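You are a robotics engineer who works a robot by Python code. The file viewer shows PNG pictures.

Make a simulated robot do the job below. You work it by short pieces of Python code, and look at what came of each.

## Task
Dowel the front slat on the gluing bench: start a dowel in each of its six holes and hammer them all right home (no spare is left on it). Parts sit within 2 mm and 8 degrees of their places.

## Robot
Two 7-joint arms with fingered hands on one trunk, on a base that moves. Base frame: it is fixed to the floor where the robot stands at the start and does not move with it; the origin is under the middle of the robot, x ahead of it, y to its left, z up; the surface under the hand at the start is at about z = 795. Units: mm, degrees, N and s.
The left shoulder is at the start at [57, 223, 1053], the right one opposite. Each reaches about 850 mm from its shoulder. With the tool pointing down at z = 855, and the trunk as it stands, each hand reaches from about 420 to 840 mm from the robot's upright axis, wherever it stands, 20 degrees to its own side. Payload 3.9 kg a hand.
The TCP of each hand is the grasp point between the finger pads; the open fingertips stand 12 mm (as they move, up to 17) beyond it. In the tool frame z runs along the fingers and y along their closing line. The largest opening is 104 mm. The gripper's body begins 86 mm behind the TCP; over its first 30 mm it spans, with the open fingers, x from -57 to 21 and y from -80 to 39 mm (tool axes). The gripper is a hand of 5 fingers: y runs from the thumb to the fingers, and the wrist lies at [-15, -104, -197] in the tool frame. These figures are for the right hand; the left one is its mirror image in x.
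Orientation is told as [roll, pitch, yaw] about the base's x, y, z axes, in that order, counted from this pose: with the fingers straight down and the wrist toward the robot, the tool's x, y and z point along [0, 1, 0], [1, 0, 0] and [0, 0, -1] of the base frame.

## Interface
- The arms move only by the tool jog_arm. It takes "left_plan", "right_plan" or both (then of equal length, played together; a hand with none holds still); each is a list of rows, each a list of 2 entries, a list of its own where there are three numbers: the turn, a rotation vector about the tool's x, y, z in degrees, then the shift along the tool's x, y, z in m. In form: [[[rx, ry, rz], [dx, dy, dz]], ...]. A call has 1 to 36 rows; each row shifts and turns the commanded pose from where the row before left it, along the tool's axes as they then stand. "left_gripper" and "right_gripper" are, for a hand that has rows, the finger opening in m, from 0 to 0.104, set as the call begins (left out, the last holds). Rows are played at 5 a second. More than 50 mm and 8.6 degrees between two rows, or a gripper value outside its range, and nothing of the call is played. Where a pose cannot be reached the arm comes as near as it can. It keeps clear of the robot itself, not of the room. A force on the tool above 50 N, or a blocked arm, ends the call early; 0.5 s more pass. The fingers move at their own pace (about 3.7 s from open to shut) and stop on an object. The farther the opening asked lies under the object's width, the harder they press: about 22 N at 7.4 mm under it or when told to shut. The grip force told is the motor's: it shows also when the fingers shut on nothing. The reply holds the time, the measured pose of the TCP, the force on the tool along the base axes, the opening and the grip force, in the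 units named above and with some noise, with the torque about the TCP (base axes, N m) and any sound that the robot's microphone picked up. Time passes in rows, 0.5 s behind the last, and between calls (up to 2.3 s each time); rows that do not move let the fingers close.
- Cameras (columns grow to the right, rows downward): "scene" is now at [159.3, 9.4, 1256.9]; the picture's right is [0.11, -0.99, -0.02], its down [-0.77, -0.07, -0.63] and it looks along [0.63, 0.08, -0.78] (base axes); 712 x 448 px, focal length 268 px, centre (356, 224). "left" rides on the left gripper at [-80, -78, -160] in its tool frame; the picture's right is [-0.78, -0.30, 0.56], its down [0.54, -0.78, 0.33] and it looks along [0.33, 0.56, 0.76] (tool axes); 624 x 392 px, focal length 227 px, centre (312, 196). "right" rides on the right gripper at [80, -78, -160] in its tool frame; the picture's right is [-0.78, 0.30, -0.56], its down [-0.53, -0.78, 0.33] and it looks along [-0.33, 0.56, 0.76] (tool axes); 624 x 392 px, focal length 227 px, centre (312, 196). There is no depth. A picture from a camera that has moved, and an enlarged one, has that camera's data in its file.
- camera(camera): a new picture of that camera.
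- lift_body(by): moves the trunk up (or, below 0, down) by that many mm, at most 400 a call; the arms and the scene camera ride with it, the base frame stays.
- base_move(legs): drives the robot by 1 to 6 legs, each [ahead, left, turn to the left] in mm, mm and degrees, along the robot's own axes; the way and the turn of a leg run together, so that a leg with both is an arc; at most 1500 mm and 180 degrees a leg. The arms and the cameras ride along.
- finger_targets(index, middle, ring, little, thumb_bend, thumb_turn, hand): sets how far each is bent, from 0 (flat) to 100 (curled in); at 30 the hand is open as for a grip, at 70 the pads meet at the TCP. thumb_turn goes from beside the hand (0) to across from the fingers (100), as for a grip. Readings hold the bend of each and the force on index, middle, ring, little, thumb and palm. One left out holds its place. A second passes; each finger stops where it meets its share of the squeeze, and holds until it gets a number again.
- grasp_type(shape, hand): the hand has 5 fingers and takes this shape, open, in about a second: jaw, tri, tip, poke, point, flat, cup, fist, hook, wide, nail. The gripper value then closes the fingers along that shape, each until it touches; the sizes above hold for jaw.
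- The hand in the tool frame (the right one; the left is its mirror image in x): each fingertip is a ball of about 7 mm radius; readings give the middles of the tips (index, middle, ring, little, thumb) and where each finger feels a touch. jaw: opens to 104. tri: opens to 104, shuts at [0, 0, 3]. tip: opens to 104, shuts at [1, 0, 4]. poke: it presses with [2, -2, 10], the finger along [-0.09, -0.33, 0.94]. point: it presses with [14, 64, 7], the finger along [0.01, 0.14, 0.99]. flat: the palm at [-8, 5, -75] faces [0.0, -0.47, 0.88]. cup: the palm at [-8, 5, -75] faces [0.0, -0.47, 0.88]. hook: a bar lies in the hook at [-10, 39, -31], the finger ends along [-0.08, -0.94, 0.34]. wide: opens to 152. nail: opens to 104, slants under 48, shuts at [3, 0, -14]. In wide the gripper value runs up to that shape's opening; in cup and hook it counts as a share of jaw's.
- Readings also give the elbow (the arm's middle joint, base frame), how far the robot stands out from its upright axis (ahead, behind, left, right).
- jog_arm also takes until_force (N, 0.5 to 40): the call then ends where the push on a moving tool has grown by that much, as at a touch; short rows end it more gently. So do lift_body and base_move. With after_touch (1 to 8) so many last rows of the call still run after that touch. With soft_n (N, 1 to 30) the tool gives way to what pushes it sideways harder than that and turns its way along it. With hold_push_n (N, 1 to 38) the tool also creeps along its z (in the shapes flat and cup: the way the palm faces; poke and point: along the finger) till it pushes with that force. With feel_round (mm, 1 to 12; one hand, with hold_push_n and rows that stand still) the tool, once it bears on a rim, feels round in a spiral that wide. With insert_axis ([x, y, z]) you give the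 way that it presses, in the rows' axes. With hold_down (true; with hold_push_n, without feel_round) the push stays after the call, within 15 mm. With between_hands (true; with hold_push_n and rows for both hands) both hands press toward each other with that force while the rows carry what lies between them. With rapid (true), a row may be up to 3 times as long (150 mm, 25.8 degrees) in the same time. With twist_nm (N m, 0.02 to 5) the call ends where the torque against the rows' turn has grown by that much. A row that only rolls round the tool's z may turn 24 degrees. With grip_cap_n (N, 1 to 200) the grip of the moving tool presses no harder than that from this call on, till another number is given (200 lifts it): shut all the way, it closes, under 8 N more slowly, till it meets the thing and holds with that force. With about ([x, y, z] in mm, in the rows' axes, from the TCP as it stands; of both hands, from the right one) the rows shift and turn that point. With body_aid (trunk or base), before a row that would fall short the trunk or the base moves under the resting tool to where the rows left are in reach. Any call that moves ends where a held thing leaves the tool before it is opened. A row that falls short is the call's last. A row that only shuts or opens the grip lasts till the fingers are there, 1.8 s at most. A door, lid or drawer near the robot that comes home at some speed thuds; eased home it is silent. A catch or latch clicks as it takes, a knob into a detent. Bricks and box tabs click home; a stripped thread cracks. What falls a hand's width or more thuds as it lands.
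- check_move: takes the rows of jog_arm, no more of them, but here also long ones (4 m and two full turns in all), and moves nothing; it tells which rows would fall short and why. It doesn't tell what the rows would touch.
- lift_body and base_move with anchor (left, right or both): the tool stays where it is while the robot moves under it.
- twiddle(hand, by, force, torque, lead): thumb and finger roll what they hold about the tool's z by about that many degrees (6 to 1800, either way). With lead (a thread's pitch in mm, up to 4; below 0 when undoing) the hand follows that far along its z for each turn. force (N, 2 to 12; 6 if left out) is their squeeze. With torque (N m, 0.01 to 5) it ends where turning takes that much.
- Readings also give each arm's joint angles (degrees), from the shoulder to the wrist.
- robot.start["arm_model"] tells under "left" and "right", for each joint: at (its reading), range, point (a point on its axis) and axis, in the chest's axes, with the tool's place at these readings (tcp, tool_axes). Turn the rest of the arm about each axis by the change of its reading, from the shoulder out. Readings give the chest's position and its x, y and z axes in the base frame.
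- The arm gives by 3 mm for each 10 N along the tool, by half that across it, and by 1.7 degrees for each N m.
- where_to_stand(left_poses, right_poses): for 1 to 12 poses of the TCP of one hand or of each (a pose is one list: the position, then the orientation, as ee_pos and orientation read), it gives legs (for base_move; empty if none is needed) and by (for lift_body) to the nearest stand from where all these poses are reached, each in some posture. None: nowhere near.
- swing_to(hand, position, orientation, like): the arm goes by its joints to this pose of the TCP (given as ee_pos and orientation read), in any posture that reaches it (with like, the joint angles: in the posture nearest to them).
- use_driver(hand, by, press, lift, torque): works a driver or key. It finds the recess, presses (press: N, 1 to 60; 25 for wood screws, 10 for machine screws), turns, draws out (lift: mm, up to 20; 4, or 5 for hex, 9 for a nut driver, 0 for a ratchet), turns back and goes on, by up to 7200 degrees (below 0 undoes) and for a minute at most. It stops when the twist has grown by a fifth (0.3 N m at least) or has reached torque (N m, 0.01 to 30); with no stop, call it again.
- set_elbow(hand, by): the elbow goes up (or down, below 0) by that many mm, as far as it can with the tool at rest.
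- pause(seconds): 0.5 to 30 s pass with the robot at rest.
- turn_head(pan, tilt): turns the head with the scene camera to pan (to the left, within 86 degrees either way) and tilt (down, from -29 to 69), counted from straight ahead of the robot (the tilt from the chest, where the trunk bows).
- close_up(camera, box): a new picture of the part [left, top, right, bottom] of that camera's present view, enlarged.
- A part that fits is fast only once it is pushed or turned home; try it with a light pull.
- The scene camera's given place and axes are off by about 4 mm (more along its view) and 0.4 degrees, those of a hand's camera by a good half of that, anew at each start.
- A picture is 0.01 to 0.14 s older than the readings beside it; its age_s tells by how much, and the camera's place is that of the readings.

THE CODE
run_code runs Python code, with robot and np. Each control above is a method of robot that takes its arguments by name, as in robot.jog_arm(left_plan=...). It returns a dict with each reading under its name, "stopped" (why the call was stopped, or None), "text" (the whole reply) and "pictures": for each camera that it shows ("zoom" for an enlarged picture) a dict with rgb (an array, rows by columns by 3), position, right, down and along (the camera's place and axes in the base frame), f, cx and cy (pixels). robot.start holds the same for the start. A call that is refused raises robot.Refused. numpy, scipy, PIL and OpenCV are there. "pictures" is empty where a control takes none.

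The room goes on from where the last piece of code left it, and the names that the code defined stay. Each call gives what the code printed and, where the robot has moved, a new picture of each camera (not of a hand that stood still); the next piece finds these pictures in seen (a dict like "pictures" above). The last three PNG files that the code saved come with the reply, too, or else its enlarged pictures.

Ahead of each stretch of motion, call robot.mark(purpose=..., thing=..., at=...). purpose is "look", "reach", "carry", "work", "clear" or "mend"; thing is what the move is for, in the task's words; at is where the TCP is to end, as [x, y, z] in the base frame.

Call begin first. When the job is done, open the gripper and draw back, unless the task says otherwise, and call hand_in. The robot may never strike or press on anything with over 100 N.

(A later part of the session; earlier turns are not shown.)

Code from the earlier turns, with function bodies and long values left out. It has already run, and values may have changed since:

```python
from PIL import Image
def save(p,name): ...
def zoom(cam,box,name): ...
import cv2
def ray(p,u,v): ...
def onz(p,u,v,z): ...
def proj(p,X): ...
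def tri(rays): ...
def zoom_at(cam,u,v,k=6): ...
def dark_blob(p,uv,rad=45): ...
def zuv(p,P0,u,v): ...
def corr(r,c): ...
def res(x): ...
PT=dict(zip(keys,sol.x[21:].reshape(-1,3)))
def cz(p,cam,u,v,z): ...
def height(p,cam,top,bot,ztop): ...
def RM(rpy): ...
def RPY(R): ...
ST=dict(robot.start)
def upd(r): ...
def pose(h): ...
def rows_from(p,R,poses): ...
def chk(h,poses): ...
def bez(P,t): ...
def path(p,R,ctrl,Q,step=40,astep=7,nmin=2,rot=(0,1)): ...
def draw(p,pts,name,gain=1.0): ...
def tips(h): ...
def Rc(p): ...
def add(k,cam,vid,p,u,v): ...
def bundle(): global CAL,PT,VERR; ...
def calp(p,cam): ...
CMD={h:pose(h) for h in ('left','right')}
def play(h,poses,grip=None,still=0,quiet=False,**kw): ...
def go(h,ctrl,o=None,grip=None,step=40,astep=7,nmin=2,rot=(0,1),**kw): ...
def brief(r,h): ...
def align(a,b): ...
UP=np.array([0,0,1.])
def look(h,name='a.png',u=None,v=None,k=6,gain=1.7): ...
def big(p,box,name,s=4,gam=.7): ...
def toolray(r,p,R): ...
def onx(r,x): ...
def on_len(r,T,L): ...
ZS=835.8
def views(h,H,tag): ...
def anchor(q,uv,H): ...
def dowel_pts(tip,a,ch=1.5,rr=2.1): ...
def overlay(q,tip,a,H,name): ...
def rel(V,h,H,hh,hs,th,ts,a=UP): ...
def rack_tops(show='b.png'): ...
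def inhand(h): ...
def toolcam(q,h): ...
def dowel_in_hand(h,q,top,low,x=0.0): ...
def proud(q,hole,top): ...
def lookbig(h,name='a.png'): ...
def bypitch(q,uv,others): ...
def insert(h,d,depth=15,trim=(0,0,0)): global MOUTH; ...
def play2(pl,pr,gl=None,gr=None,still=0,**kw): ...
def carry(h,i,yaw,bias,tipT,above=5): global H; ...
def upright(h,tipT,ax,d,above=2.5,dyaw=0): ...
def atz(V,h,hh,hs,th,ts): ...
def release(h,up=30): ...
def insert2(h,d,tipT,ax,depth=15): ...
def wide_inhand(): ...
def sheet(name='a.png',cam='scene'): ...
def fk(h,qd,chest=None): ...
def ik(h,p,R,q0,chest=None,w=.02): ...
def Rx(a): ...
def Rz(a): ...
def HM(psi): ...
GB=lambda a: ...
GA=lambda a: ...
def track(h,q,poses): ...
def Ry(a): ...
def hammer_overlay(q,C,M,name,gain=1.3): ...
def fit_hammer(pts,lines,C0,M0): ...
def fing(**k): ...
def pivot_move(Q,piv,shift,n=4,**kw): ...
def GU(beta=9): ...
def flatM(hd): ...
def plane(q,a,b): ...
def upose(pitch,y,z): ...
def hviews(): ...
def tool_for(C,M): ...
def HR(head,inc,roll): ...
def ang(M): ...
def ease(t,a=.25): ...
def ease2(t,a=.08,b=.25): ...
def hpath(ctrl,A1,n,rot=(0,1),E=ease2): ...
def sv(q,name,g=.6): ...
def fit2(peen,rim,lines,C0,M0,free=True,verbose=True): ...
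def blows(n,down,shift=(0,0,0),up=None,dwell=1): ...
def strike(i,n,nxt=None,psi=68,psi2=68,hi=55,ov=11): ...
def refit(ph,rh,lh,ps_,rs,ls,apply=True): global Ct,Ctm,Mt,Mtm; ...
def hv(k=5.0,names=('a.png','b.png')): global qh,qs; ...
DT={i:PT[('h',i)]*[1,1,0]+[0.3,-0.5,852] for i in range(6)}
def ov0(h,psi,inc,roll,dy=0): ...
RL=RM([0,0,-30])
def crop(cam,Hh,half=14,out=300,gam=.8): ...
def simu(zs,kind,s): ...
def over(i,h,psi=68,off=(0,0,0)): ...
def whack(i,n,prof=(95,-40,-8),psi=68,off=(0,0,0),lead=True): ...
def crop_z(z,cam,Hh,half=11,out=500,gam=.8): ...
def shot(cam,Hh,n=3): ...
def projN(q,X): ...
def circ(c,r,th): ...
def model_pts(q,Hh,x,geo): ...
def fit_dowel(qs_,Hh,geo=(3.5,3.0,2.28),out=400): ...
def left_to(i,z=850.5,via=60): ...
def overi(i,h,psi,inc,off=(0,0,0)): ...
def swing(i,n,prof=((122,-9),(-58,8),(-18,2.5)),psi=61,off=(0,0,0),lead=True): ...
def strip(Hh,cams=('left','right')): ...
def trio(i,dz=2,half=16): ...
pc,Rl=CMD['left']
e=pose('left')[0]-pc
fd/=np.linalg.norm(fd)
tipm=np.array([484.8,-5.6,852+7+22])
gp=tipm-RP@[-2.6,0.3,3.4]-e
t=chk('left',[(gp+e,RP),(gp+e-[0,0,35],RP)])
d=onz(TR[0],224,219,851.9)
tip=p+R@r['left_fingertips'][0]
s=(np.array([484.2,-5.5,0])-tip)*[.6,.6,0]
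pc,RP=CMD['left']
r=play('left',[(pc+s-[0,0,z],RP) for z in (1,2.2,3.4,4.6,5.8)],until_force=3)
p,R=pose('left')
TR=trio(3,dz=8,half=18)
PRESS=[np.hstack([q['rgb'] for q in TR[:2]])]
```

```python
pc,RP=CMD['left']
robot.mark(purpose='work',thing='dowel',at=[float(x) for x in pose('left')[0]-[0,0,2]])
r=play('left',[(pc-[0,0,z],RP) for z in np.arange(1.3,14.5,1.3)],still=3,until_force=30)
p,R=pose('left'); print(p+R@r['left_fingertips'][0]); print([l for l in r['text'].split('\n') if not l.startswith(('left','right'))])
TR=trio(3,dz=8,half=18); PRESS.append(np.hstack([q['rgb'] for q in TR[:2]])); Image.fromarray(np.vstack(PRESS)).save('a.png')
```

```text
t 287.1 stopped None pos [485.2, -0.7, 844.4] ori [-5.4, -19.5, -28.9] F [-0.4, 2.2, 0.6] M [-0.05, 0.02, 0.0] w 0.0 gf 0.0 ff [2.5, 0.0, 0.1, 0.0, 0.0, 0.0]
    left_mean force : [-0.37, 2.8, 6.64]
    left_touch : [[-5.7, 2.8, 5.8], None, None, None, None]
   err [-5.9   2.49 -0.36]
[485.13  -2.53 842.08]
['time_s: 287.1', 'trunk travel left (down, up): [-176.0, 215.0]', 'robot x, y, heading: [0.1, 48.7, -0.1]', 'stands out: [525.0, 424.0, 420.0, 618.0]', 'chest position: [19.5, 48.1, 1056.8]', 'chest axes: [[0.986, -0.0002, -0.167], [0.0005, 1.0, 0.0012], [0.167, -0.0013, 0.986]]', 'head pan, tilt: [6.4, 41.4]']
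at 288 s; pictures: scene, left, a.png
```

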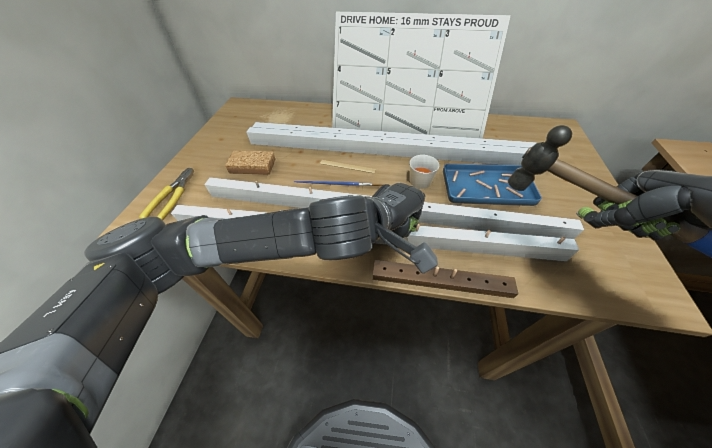

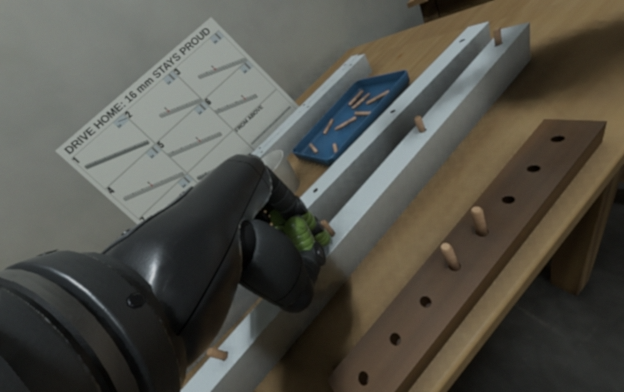

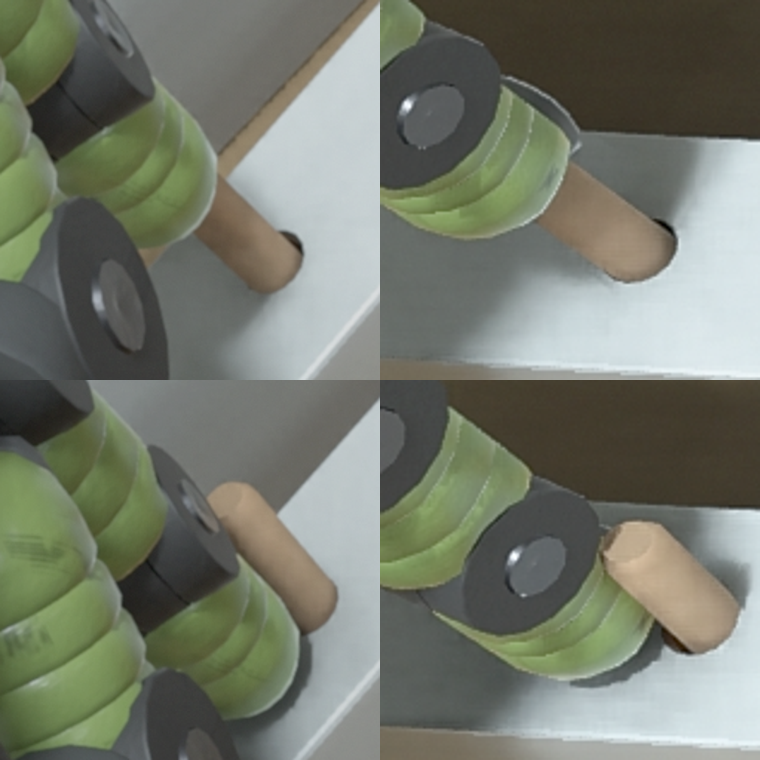

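```python
pc,RP=CMD['left']
robot.mark(purpose='mend',thing='front slat',at=[float(x) for x in pose('left')[0]+[0,-8,28]])
r=go('left',[pc+[0,4,6],pc+[0,4,28],pc+[0,-8,28]],step=9)
SQ=sheet('a.png')
TR=[crop(c,PT[('h',i)],half=16,out=300,gam=.7) for c,i in (('left',3),('right',3),('left',4),('right',4))]; Image.fromarray(np.hstack([q['rgb'] for q in TR])).save('b.png')
```

```text
t 289.1 stopped None pos [483.7, -10.0, 872.8] ori [-5.4, -19.4, -29.0] F [0.1, -0.7, -0.3] M [0.01, -0.02, -0.02] w 0.0 gf 0.1 ff [0.0, 0.1, 0.0, 0.1, 0.0, 0.0]
   err [-7.4   1.19  0.04]
at 289 s; pictures: scene, left, a.png, b.png
```

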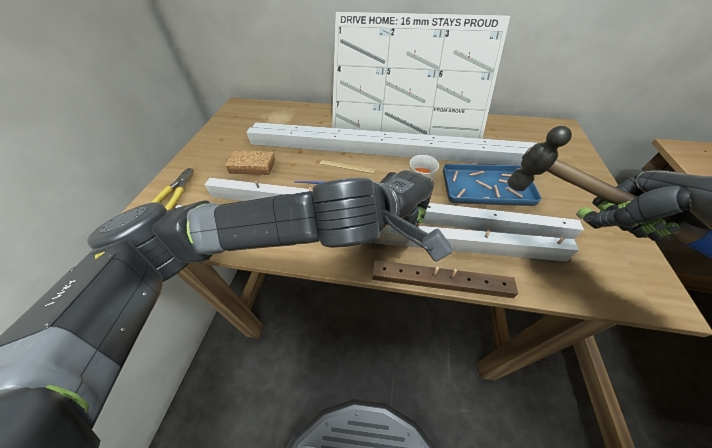

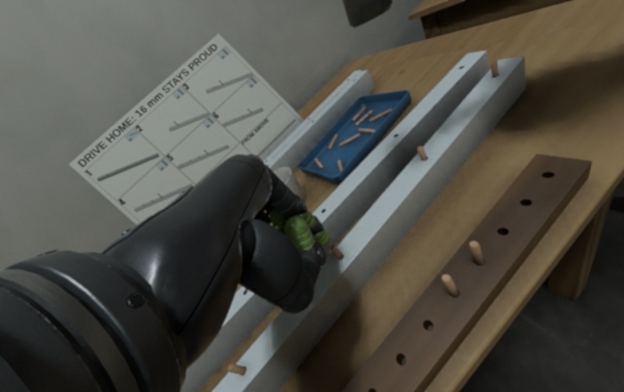

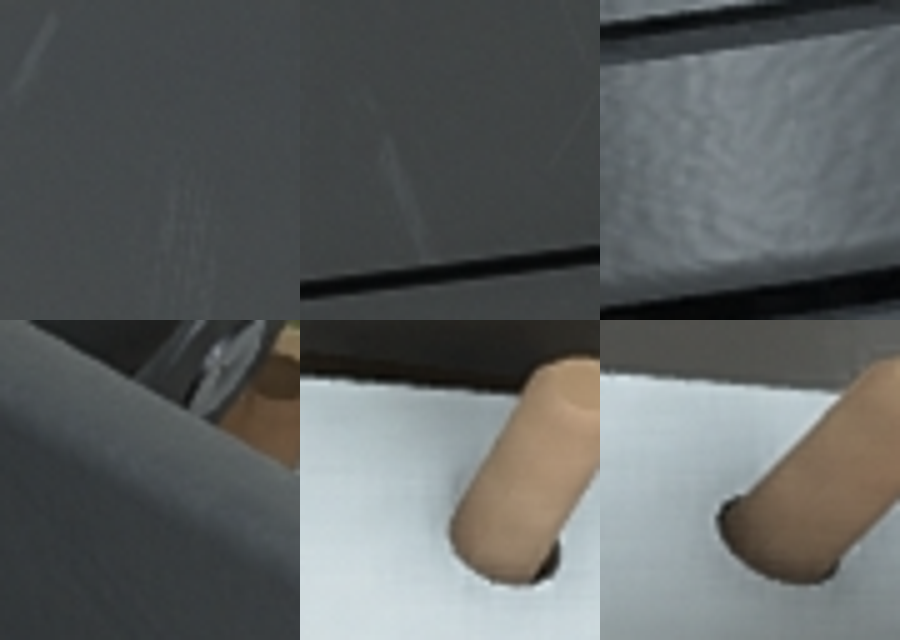

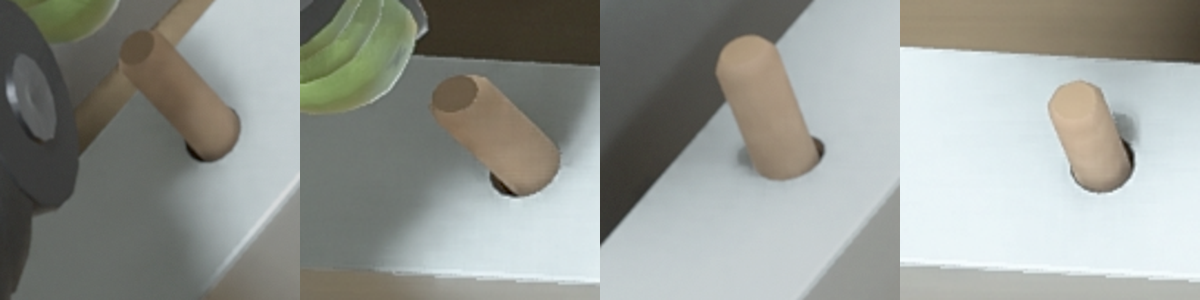

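```python
print(onz(SQ[4],505,542,ZS)-PT[('h',4)],onz(SQ[5],777,540,ZS)-PT[('h',5)],onz(TR[0],213,135,ZS)-PT[('h',3)],onz(TR[1],225,170,ZS)-PT[('h',3)])
for i in (3,4):
    Hh=PT[('h',i)]+[1,-5.5,0]; x,e,tl=fit_dowel([shot(c,Hh) for c in ('left','right')],Hh,out=350); print(i,x,e[:4])
print(proud(TR[0],(213,135),(137,48)),proud(TR[1],(225,170),(154,95)))
```

```text
[ 1.31 -5.8  -0.29] [ 1.21 -5.61 -0.31] [ 0.37 -5.61 -0.36] [ 0.89 -3.97 -0.36]
3 [ 1.01 -0.72 15.76] [-0.01 -0.    0.01  0.02]
4 [ 0.35  0.32 15.75] [-0.55 -0.13  0.28  0.8 ]
(array([484.86, -11.49, 835.8 ]), 17.45, 1.0) (array([485.38,  -9.86, 835.8 ]), 16.08, 1.69)
at 289 s; pictures: 1060_zoom.png, 1061_zoom.png, 1062_zoom.png
```

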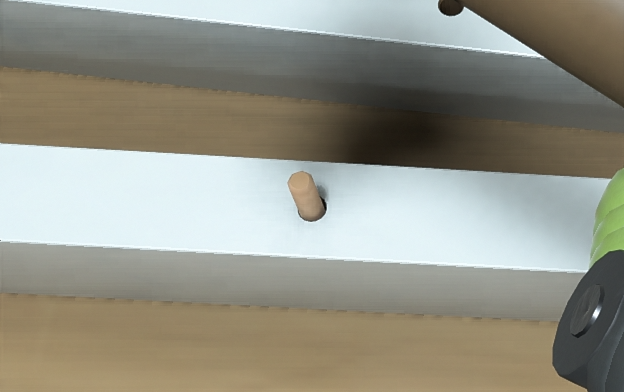

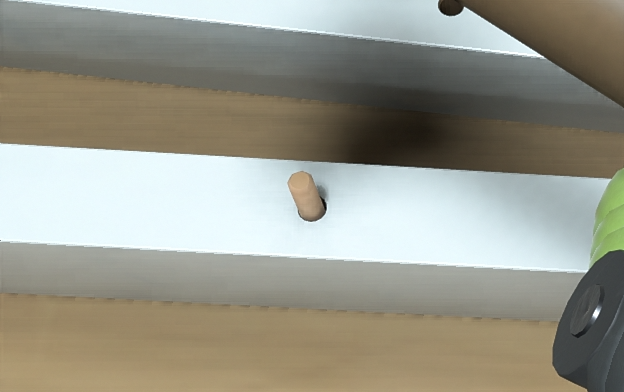

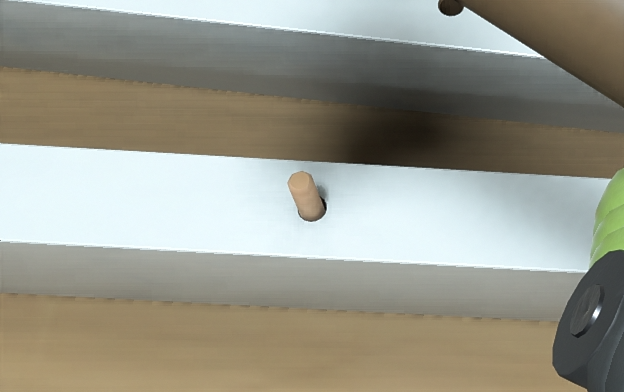

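```python
def ovl(q,hole,dx=0,dy=0):
    Hh=onz(q,*hole,ZS); im=q['rgb'].copy(); th=np.linspace(0,2*np.pi,40)
    for c,rr,col in ((Hh,3.5,(255,0,0)),(Hh+[dx,dy,16],2.28,(0,0,255))):
        cv2.polylines(im,[(projN(q,circ(c,rr,th))*8).astype(np.int32)],False,col,1,cv2.LINE_AA,3)
    print((proj(q,Hh+[0,0,16])-proj(q,Hh))/(300/32)); return im
Image.fromarray(np.hstack([ovl(TR[0],(213,135)),ovl(TR[1],(225,170)),ovl(TR[2],(191,157)),ovl(TR[3],(202,164))])).resize((1600,400),Image.BICUBIC).save('a.png')
print('before: left',(np.array([224,219])-[273,266])/(380/56),'right',(np.array([591,211])-[653,253])/(380/56))
print('now: left',(np.array([137,48])-[213,135])/(300/32),'right',(np.array([154,95])-[225,170])/(300/32))
```

```text
[-8.06 -7.77]
[-9.   -6.65]
[ -4.59 -11.8 ]
[-2.59 -6.24]
before: left [-7.22 -6.93] right [-9.14 -6.19]
now: left [-8.11 -9.28] right [-7.57 -8.  ]
at 289 s; pictures: a.png
```

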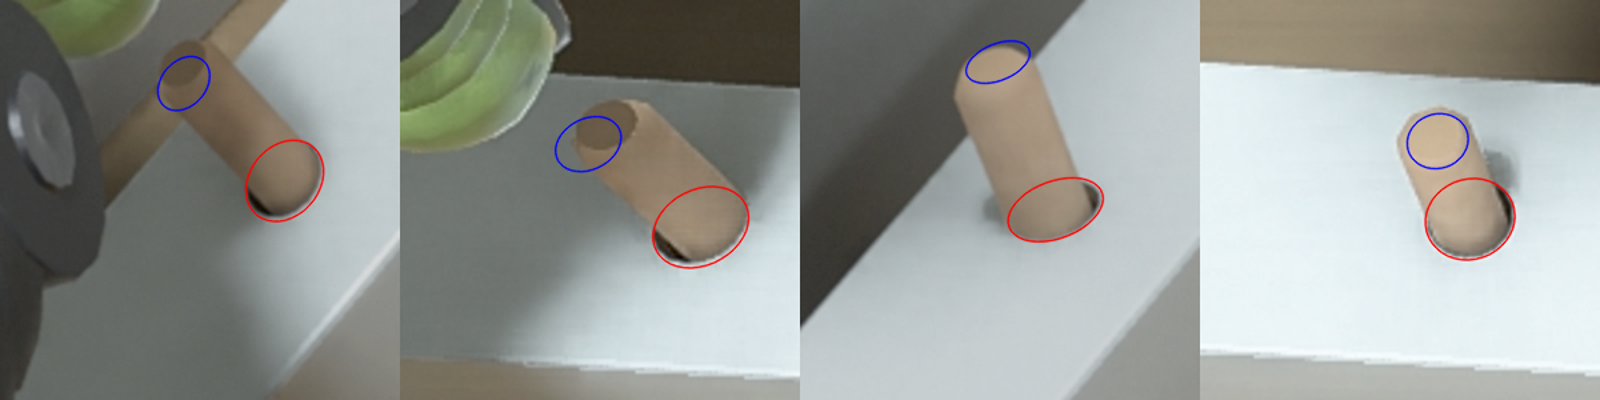

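```python
p,R=pose('left'); tip=p+R@[-3,0,3.3]; print(tip); pc,RP=CMD['left']
a=np.array([486.6,-26,847.5]); b=np.array([485.6,-15.0,847.5])
robot.mark(purpose='mend',thing='front slat',at=[float(x) for x in p+b-tip])
r=go('left',[pc+(a-tip)*[1,1.1,0.1],pc+a-tip],step=9)
p,R=pose('left'); tip=p+R@[-3,0,3.3]; print(tip)
TR=[crop(c,PT[('h',i)]+[0,-5,0],half=20,out=380,gam=.7) for c,i in (('left',3),('right',3))]; Image.fromarray(np.hstack([q['rgb'] for q in TR])).save('a.png')
```

```text
[482.97 -13.37 869.97]
t 290.4 stopped None pos [490.2, -21.5, 850.1] ori [-5.3, -19.3, -28.8] F [0.9, -0.5, -0.3] M [-0.01, 0.0, 0.0] w 0.0 gf 0.0 ff [0.0, 0.0, 0.0, 0.1, 0.0, 0.1]
   err [-4.53  2.32 -0.19]
[489.49 -24.86 847.26]
at 290 s; pictures: scene, left, a.png
```

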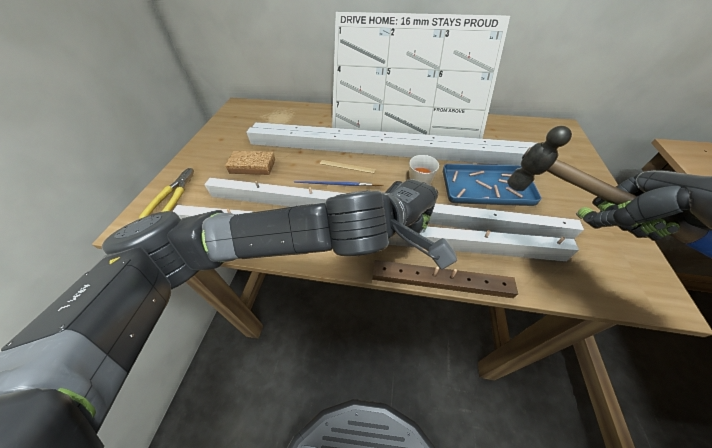

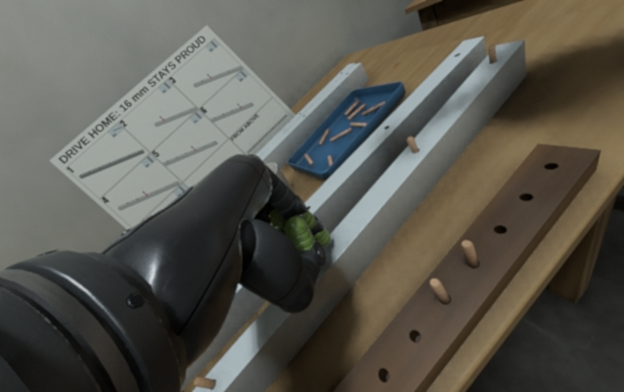

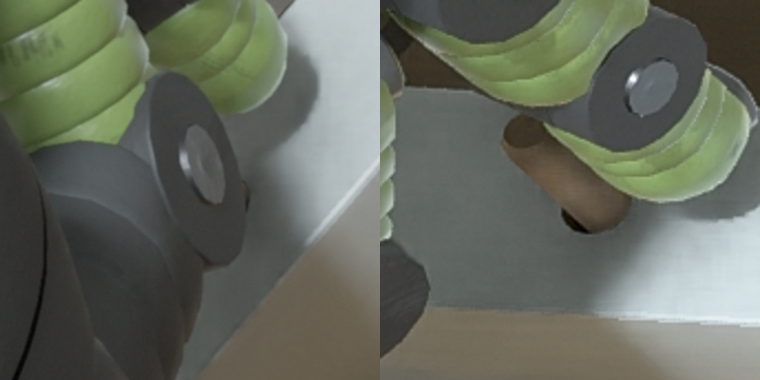

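```python
pc,RP=CMD['left']
pts=[np.array([x,y,847.3]) for x,y in ((487.6,-24.5),(486.3,-23),(486,-21),(485.7,-19),(485.3,-17),(485,-15.5),(484.8,-14.6))]
r=play('left',[(pc+q-tip,RP) for q in pts],until_force=8)
p,R=pose('left'); print(p+R@[-3,0,3.3]); A=[crop(c,PT[('h',3)],half=16,out=300,gam=.7) for c in ('left','right')]
pc,RP=CMD['left']
robot.mark(purpose='clear',thing='front slat',at=[float(x) for x in p+[0,0,28]])
r=go('left',[pc+[0,-5,3],pc+[0,-3,18],pc+[0,2,28]],step=11)
SQ=sheet('a.png')
TR=[crop(c,PT[('h',3)],half=16,out=300,gam=.7) for c in ('left','right')]; Image.fromarray(np.hstack([q['rgb'] for q in A+TR])).save('b.png')
```

```text
t 292.4 stopped None pos [482.4, -11.6, 850.2] ori [-5.3, -19.5, -28.9] F [1.0, -1.5, 0.1] M [-0.04, 0.01, -0.02] w 0.0 gf 0.1 ff [1.7, 0.1, 0.0, 0.0, 0.0, 0.0]
    left_touch : [[3.5, -0.4, 1.4], None, None, None, None]
   err [-7.64  1.96 -0.13]
[481.69 -14.97 847.36]
t 293.6 stopped None pos [483.7, -8.8, 878.6] ori [-5.3, -19.5, -28.9] F [0.2, -0.2, 0.5] M [-0.01, 0.0, 0.0] w 0.0 gf 0.0 ff [0.1, 0.0, 0.0, 0.0, 0.0, 0.0]
   err [-6.34  2.76  0.27]
at 294 s; pictures: scene, left, a.png, b.png
```

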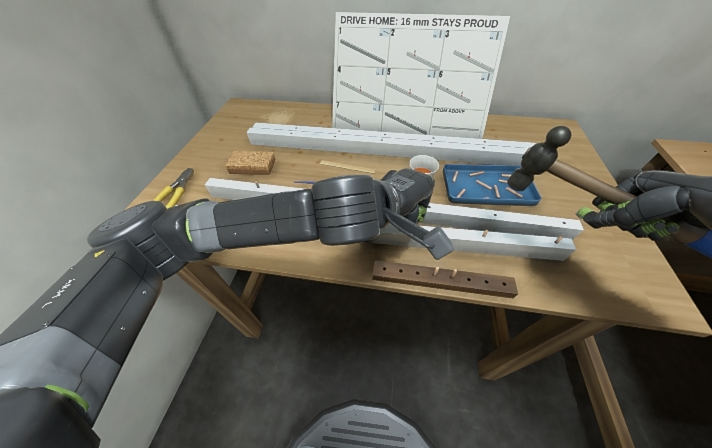

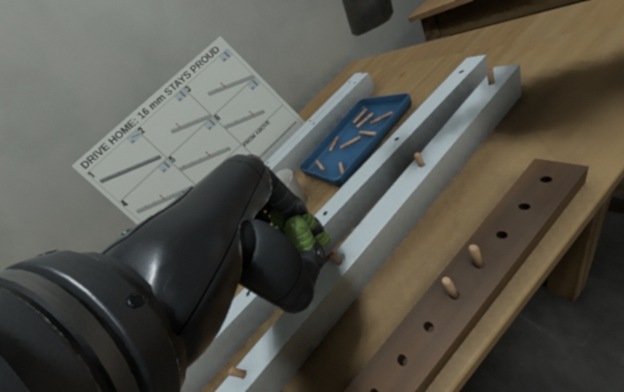

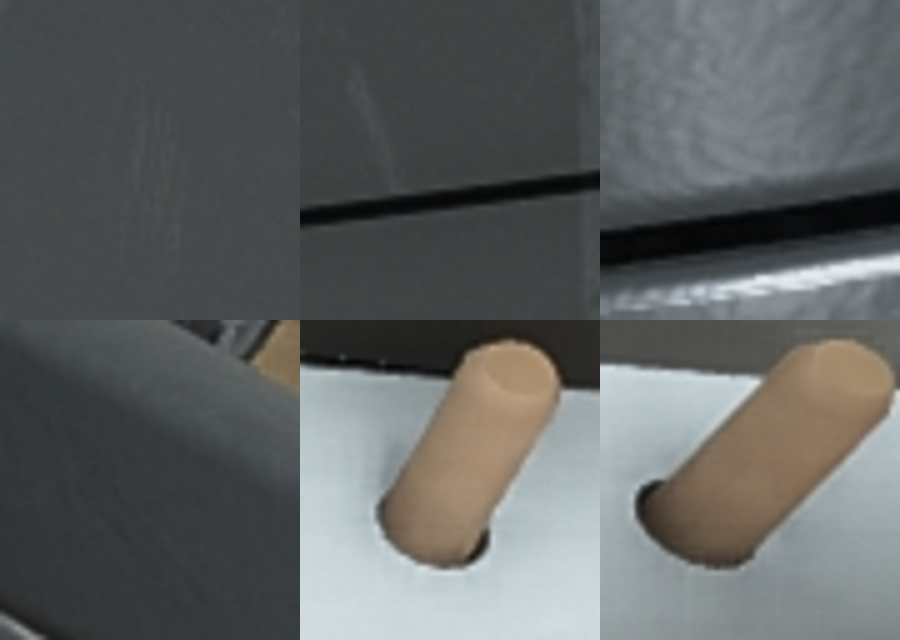

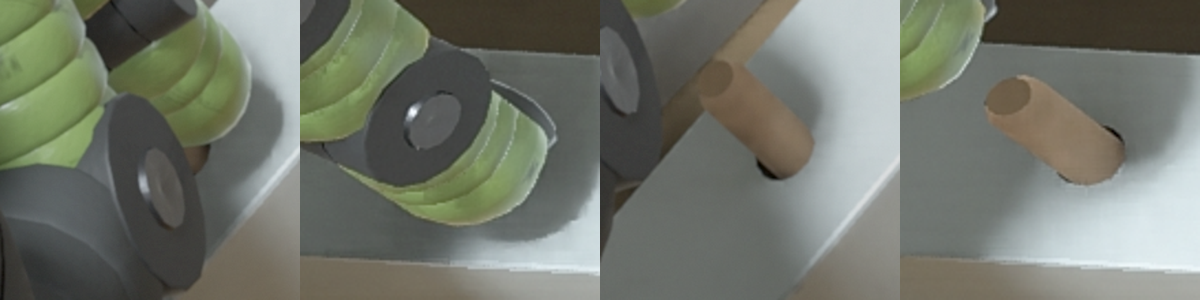

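```python
print(onz(SQ[4],433,526,ZS)-PT[('h',4)],onz(SQ[5],695,524,ZS)-PT[('h',5)])
PROF=((118,-6),(-56,10.5),(-16,5))
pc,RP=CMD['left']; LW=np.array([535,535,1060.])
pl=path(pc,RP,[pc+[0,40,90],LW-[20,150,10],LW],RL,step=46)
tp,tR=overi(3,PROF[0][0],66,PROF[0][1],(2,0,0)); pr=[CMD['right']]*7+path(*CMD['right'],[tp],tR,step=24)
print(len(pl),len(pr),chk('left',pl)[:80])
robot.mark(purpose='carry',thing='hammer',at=[float(x) for x in tp])
r=play2(pl,pr); print(r['left_elbow'],r['stands out'])
hv(k=4); SQ=sheet('c.png')
```

```text
[ 2.21 -1.59 -0.29] [ 2.28 -1.45 -0.31]
18 15 every row is in reach
left fingertips at the last pose, as now bent (base frame)
t 298.3 stopped None pos [527.1, 538.1, 1060.1] ori [-0.1, -0.1, -30.0] F [0.0, -0.2, -0.2] M [-0.01, 0.0, -0.02] w 0.0 gf 0.0 ff [0.1, 0.1, 0.0, 0.0, 0.0, 0.0]
   err [-7.9  3.1  0.1]
t 298.3 stopped None pos [424.2, -89.5, 958.9] ori [25.3, 9.2, -13.1] F [-1.2, 0.1, -4.1] M [-0.23, 0.21, 0.0] w 34.8 gf 12.9 ff [6.3, 0.3, 1.2, 9.4, 0.1, 7.9]
    right_touch : [[11.1, 18.7, -50.9], None, [-28.7, -7.0, -61.0], [-37.4, -7.0, -67.1], None]
   err [-7.66  3.05  4.39]
[210.2, 562.9, 1070.0] [580.0, 423.0, 601.0, 563.0]
at 298 s; pictures: scene, right, left, a.png, b.png, c.png
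```

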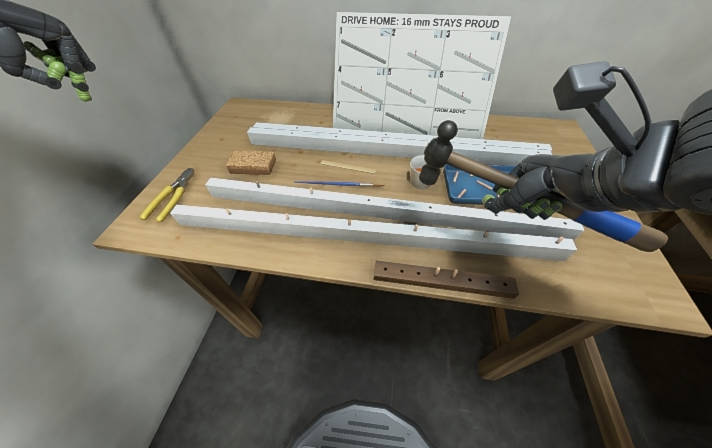

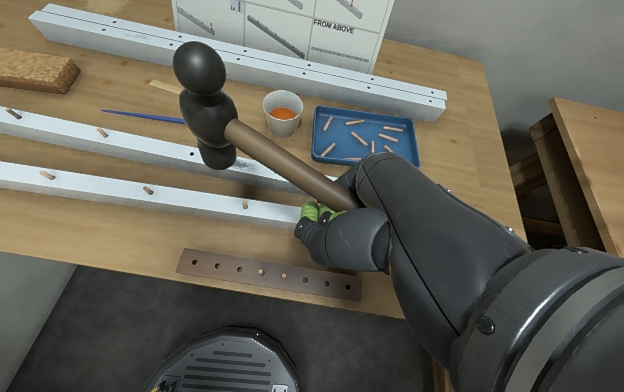

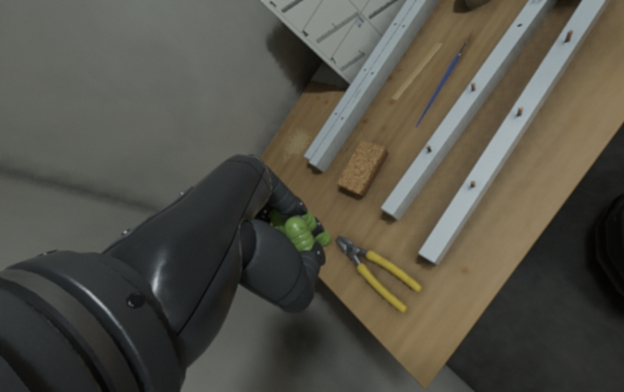

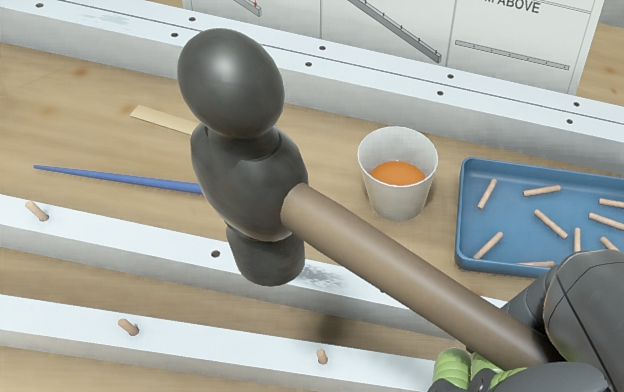

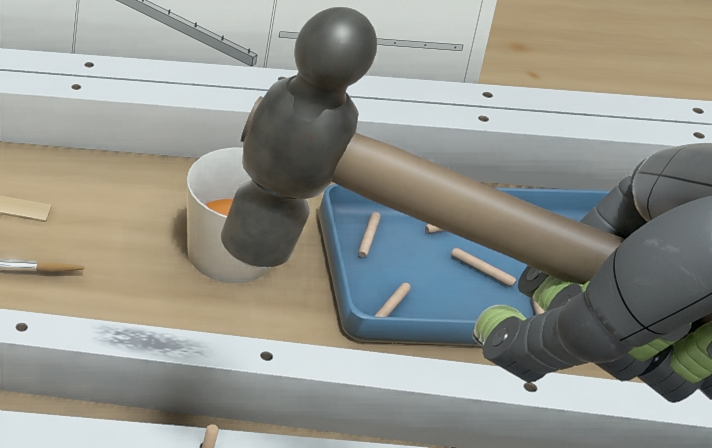

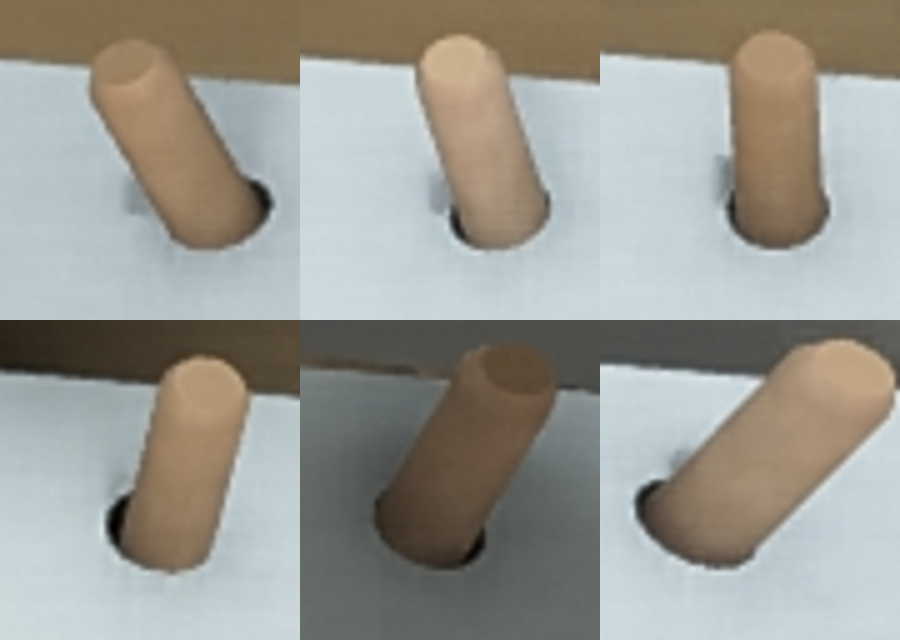

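```python
PT0={i:PT[('h',i)].copy() for i in range(6)}
for i,u in enumerate([(220,213),(500,213),(778,210),(158,532),(430,527),(695,524)]):
    X=onz(SQ[i],*u,ZS); print(i,X-PT0[i]); PT[('h',i)]=X; DT[i]=X*[1,1,0]+[0,0,852]
C,M=refit([(177,66),(216,28),(284,95),(246,138),(262,47),(196,115)],[(238,263),(252,280),(271,286),(292,280),(305,262)],[(307,210),(500,337)],[(294,50),(337,7),(377,45),(334,89)],[(221,238),(233,258),(260,267),(280,264),(293,252)],[(360,165),(590,254)])
e=pose('right')[0]-CMD['right'][0]
tp,tR=overi(3,-38,66,8); print([(tp+e+tR@x).round() for x in ([9,16.5,-13],[5,0,-8],[8,30,-34],[-11,30,-33],[-29,30,-36],[-48,27,-44])],RPY(tR))
print(chk('right',[overi(i,h,66,inc) for i in (3,2,1,0) for h,inc in (PROF[0],PROF[1],PROF[0])]))
```

```text
0 [ 1.99 -0.89 -0.34]
1 [ 1.97 -1.16 -0.33]
2 [ 2.1  -1.29 -0.33]
3 [ 2.   -1.55 -0.36]
4 [ 2.21 -1.71 -0.29]
5 [ 2.35 -1.53 -0.31]
C [ 481.32  -11.02 1020.45] ang [66.61 -6.47 88.67] face [482.49  -5.39 970.78] r [12.5 13.6] rms 0.56
[array([447., -91., 839.]), array([429., -89., 836.]), array([ 462., -101.,  856.]), array([ 456., -118.,  852.]), array([ 451., -136.,  851.]), array([ 443., -154.,  856.])] [ 10.87  10.23 -16.28]
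every row is in reach
right fingertips at the last pose, as now bent (base frame): [[441.0, 268.0, 1009.0], [433.0, 255.0, 1002.0], [426.0, 240.0, 1000.0], [422.0, 226.0, 1002.0], [462.0, 286.0, 967.0]]
at 298 s; pictures: scene
```

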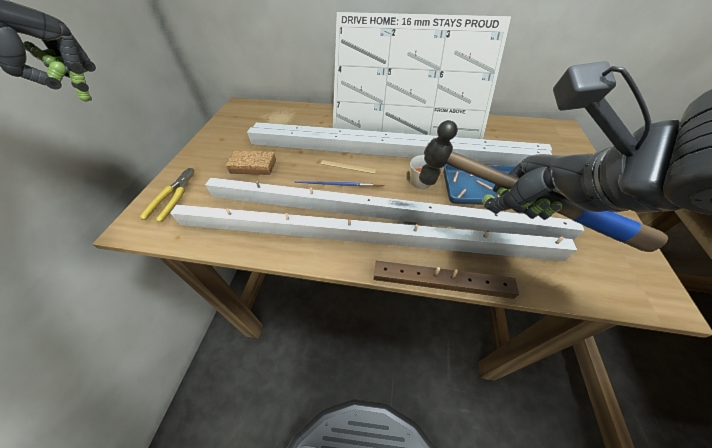

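```python
def hit_next(i,nxt,psi=66,psi2=66,n=2):
    r=swing(i,n,prof=PROF,psi=psi,off=(-1,0,0),lead=False)
    if r['stopped'] or nxt is None: return r
    tp,tR=overi(nxt,PROF[0][0],psi2,PROF[0][1],(-1,0,0))
    robot.mark(purpose='carry',thing='hammer',at=[float(x) for x in tp])
    return go('right',[tp],tR,step=40)
r=hit_next(3,2)
hv(k=4); SQ=sheet('c.png')
```

```text
rows [(17.1, 145), (5.5, 30), (11.0, 115), (0.0, 0), (16.5, 145)] lo [433.89 -94.53 809.29]
t 300.2 stopped None pos [429.2, -90.7, 957.9] ori [24.0, 7.4, -14.0] F [-0.1, 1.1, -3.6] M [-0.25, 0.2, 0.01] w 34.8 gf 10.6 ff [9.2, 0.3, 0.4, 5.8, 0.0, 5.4]
    right_touch : [[5.6, -2.0, -53.0], None, [-24.9, -4.1, -64.0], [-38.5, -5.8, -63.6], None]
   err [-4.83  3.5   3.71]
[99.0, 100.0, 100.0, 98.0, 87.0, 91.0] [113.4, 60.0, -84.0, 133.9, -103.3, 77.4, -79.7]
t 301.8 stopped None pos [428.4, 36.4, 958.5] ori [24.4, 7.5, -13.8] F [0.4, -0.4, -3.1] M [-0.21, 0.2, 0.02] w 34.8 gf 10.5 ff [4.7, 0.1, 0.0, 9.3, 0.0, 6.7]
    right_touch : [[10.4, 18.0, -51.9], None, None, [-36.3, -6.0, -65.0], None]
   err [-8.    1.62  4.31]
at 302 s; pictures: scene, right, a.png, b.png, c.png
```

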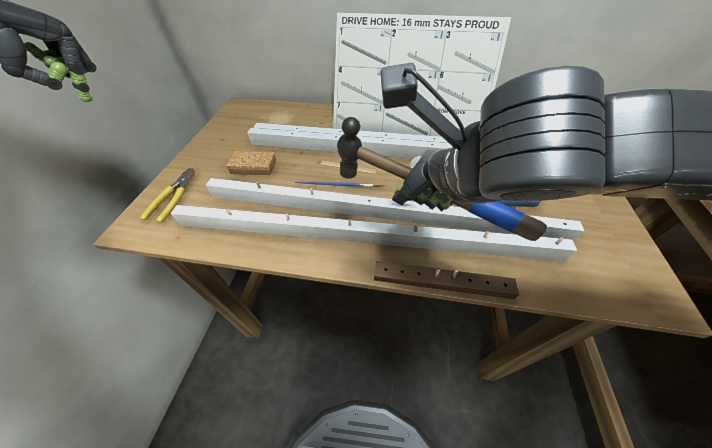

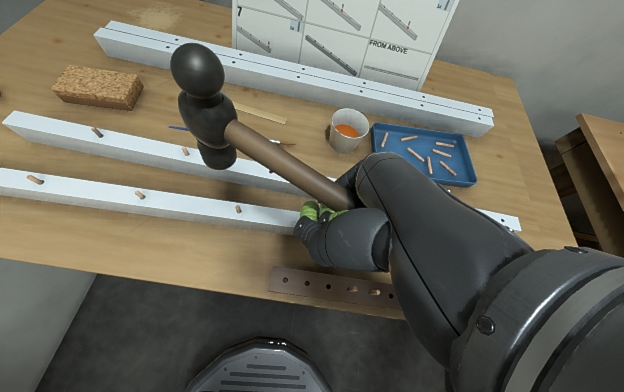

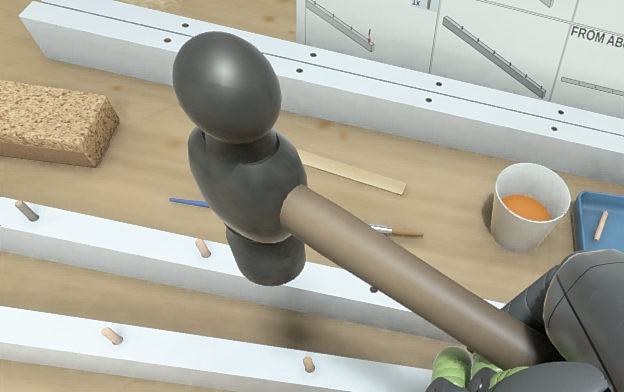

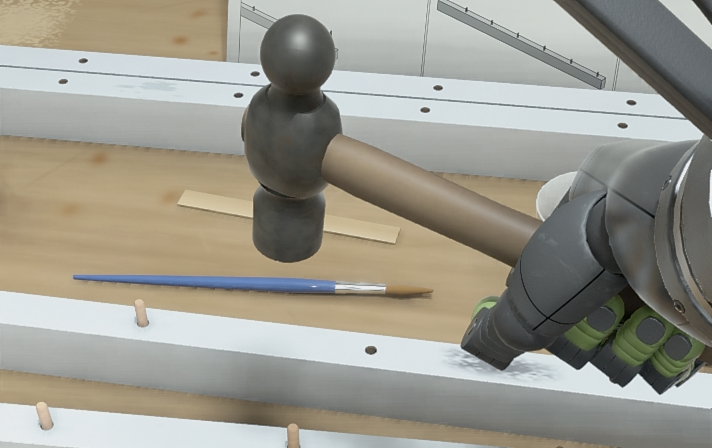

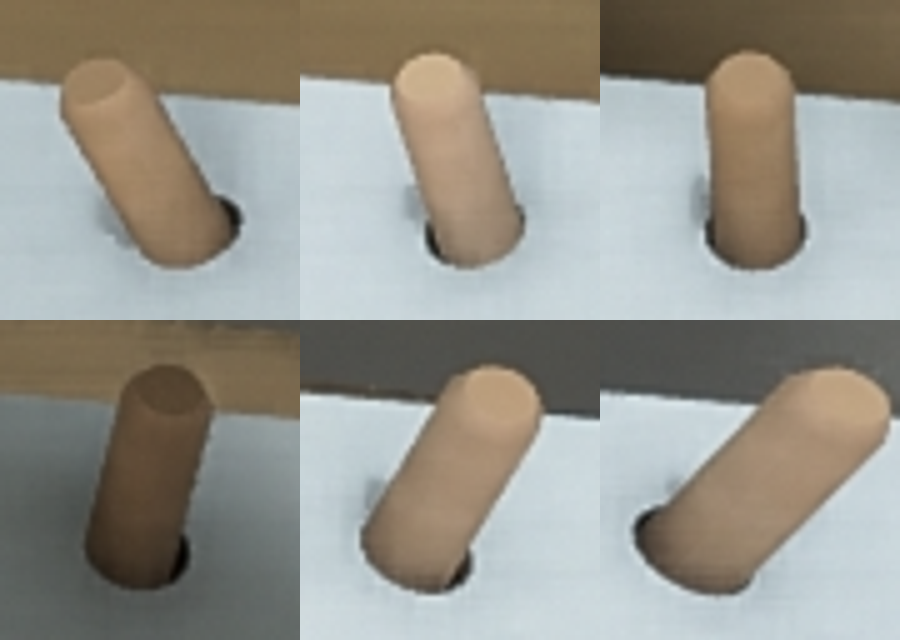

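```python
C,M=refit([(173,69),(212,31),(281,98),(243,141),(259,50),(192,118)],[(238,263),(252,280),(271,286),(292,280),(305,262)],[(307,212),(500,337)],[(260,54),(298,14),(336,54),(298,95)],[(253,240),(265,257),(287,262),(309,257),(322,241)],[(345,165),(515,240)])
r=hit_next(2,1)
hv(k=4); SQ=sheet('c.png')
```

```text
C [ 484.9   114.65 1019.45] ang [66.69 -7.11 92.06] face [488.99 119.62 969.86] r [12.5 13.6] rms 0.41
rows [(17.7, 143), (5.5, 30), (11.0, 115), (0.0, 0), (16.5, 145)] lo [434.15  37.33 811.33]
t 304.5 stopped None pos [431.8, 40.4, 962.3] ori [23.8, 9.5, -14.7] F [0.1, -0.4, -4.2] M [-0.16, 0.22, 0.02] w 34.2 gf 11.9 ff [7.8, 0.0, 1.2, 8.4, 0.0, 6.3]
    right_touch : [[9.7, 17.9, -50.3], None, [-26.5, -4.3, -65.7], [-38.4, -6.3, -66.3], None]
   err [-2.23  3.33  5.66]
[99.0, 100.0, 100.0, 98.0, 87.0, 90.0] [114.1, 32.9, -84.5, 125.4, -105.9, 84.1, -61.1]
t 306.6 stopped None pos [430.8, 167.6, 959.0] ori [23.8, 9.5, -14.7] F [0.4, 0.3, -3.8] M [-0.18, 0.22, -0.02] w 34.2 gf 14.5 ff [9.1, 0.2, 2.0, 10.5, 0.0, 8.0]
    right_touch : [[11.5, 17.5, -50.0], None, [-27.5, -5.8, -64.8], [-38.0, -6.7, -66.7], None]
   err [-5.36  3.5   2.36]
at 307 s; pictures: scene, right, a.png, b.png, c.png
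```

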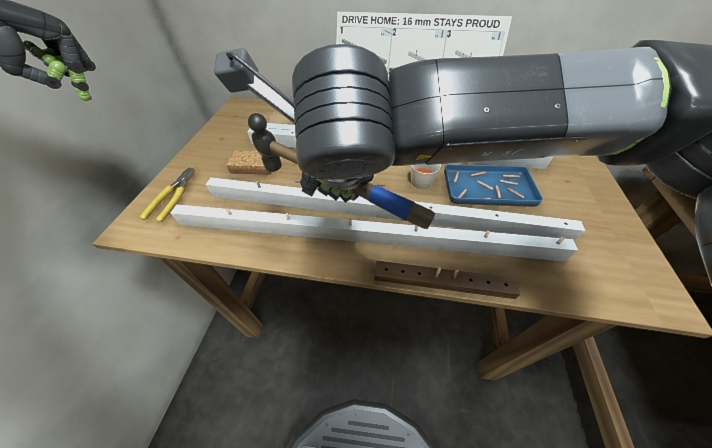

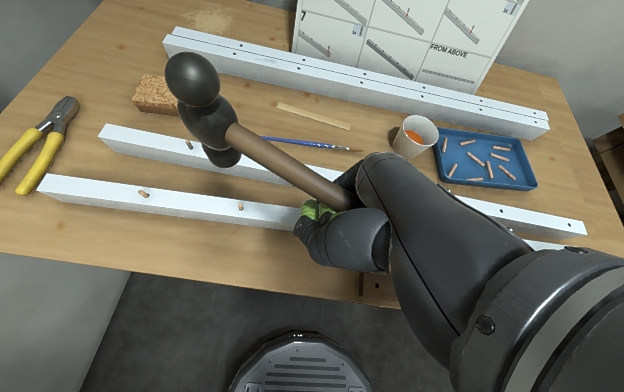

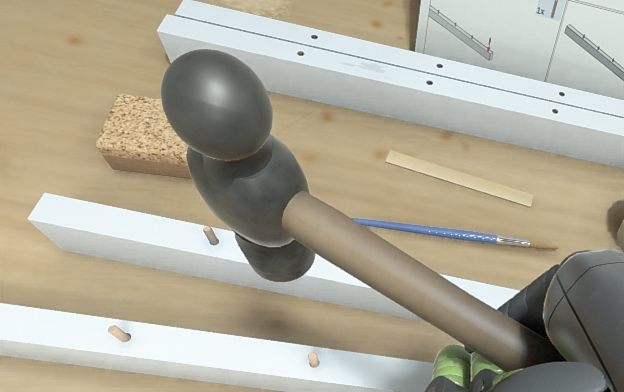

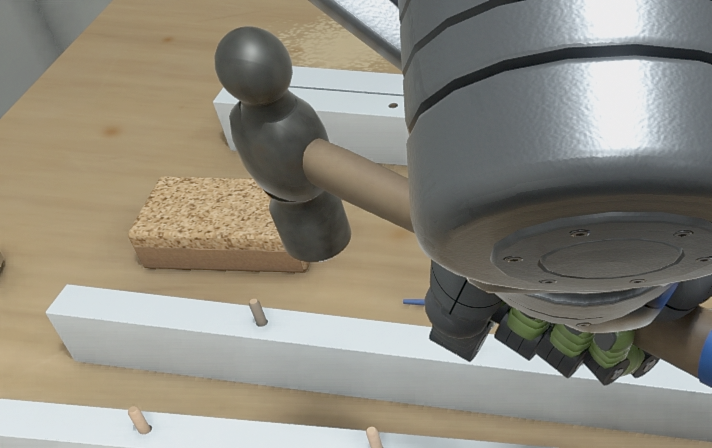

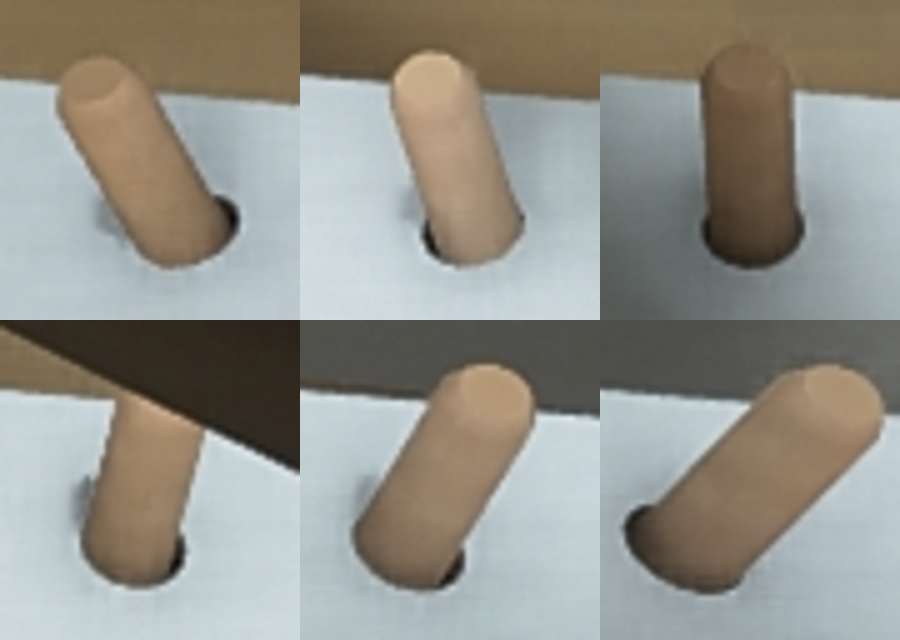

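```python
C,M=refit([(161,88),(202,49),(273,118),(233,160),(249,69),(181,138)],[(249,263),(263,277),(282,282),(303,275),(315,255)],[(310,217),(500,338)],[(215,62),(249,26),(292,68),(258,106)],[(286,247),(298,258),(316,261),(338,254),(350,237)],[(325,166),(400,201)])
PROF=((112,-6),(-56,10),(-16,5))
def hit_next(i,nxt,psi=66,psi2=66,n=2,lead=False):
    r=swing(i,n,prof=PROF,psi=psi,off=(-1,0,0),lead=lead)
    if r['stopped'] or nxt is None: return r
    tp,tR=overi(nxt,PROF[0][0],psi2,PROF[0][1],(-1,0,0))
    robot.mark(purpose='carry',thing='hammer',at=[float(x) for x in tp])
    return go('right',[tp],tR,step=40)
assert abs(ang(M)[2]-101)<6
r=hit_next(1,0,lead=True,psi2=68)
hv(k=4); qs=calp(zoom_at('left',450,130,k=3),'left'); sv(qs,'b.png',.7); SQ=sheet('c.png')
```

```text
C [ 488.39  244.57 1017.49] ang [66.63 -6.17 96.96] face [496.07 247.07 968.15] r [12.5 13.6] rms 0.53
rows [(6.4, 7), (0.0, 0), (16.0, 140), (5.0, 31), (11.0, 109)] lo [429.69 167.31 815.24]
t 309.7 stopped None pos [422.8, 171.6, 958.6] ori [24.4, 15.5, -14.5] F [0.2, 0.8, -3.8] M [-0.17, 0.19, 0.0] w 34.4 gf 16.1 ff [14.6, 0.1, 1.6, 9.5, 0.1, 7.4]
    right_touch : [[11.4, 19.4, -47.2], None, [-25.5, -4.9, -61.5], [-37.0, -5.7, -65.4], None]
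   err [-6.29  5.63  3.33]
[99.0, 100.0, 98.0, 98.0, 88.0, 90.0] [113.1, 9.8, -84.1, 108.2, -104.1, 84.6, -54.3]
t 312.1 stopped None pos [425.1, 290.7, 956.3] ori [24.6, 15.7, -12.5] F [0.2, -0.5, -3.3] M [-0.22, 0.21, 0.01] w 34.4 gf 15.2 ff [14.4, 0.5, 1.2, 7.3, 0.0, 6.2]
    right_touch : [[12.1, 17.8, -47.5], [-10.2, -1.0, -58.2], [-26.0, -4.7, -64.5], [-37.9, -6.2, -66.9], None]
   err [-9.13  2.56  1.03]
at 312 s; pictures: scene, right, a.png, b.png, c.png
```

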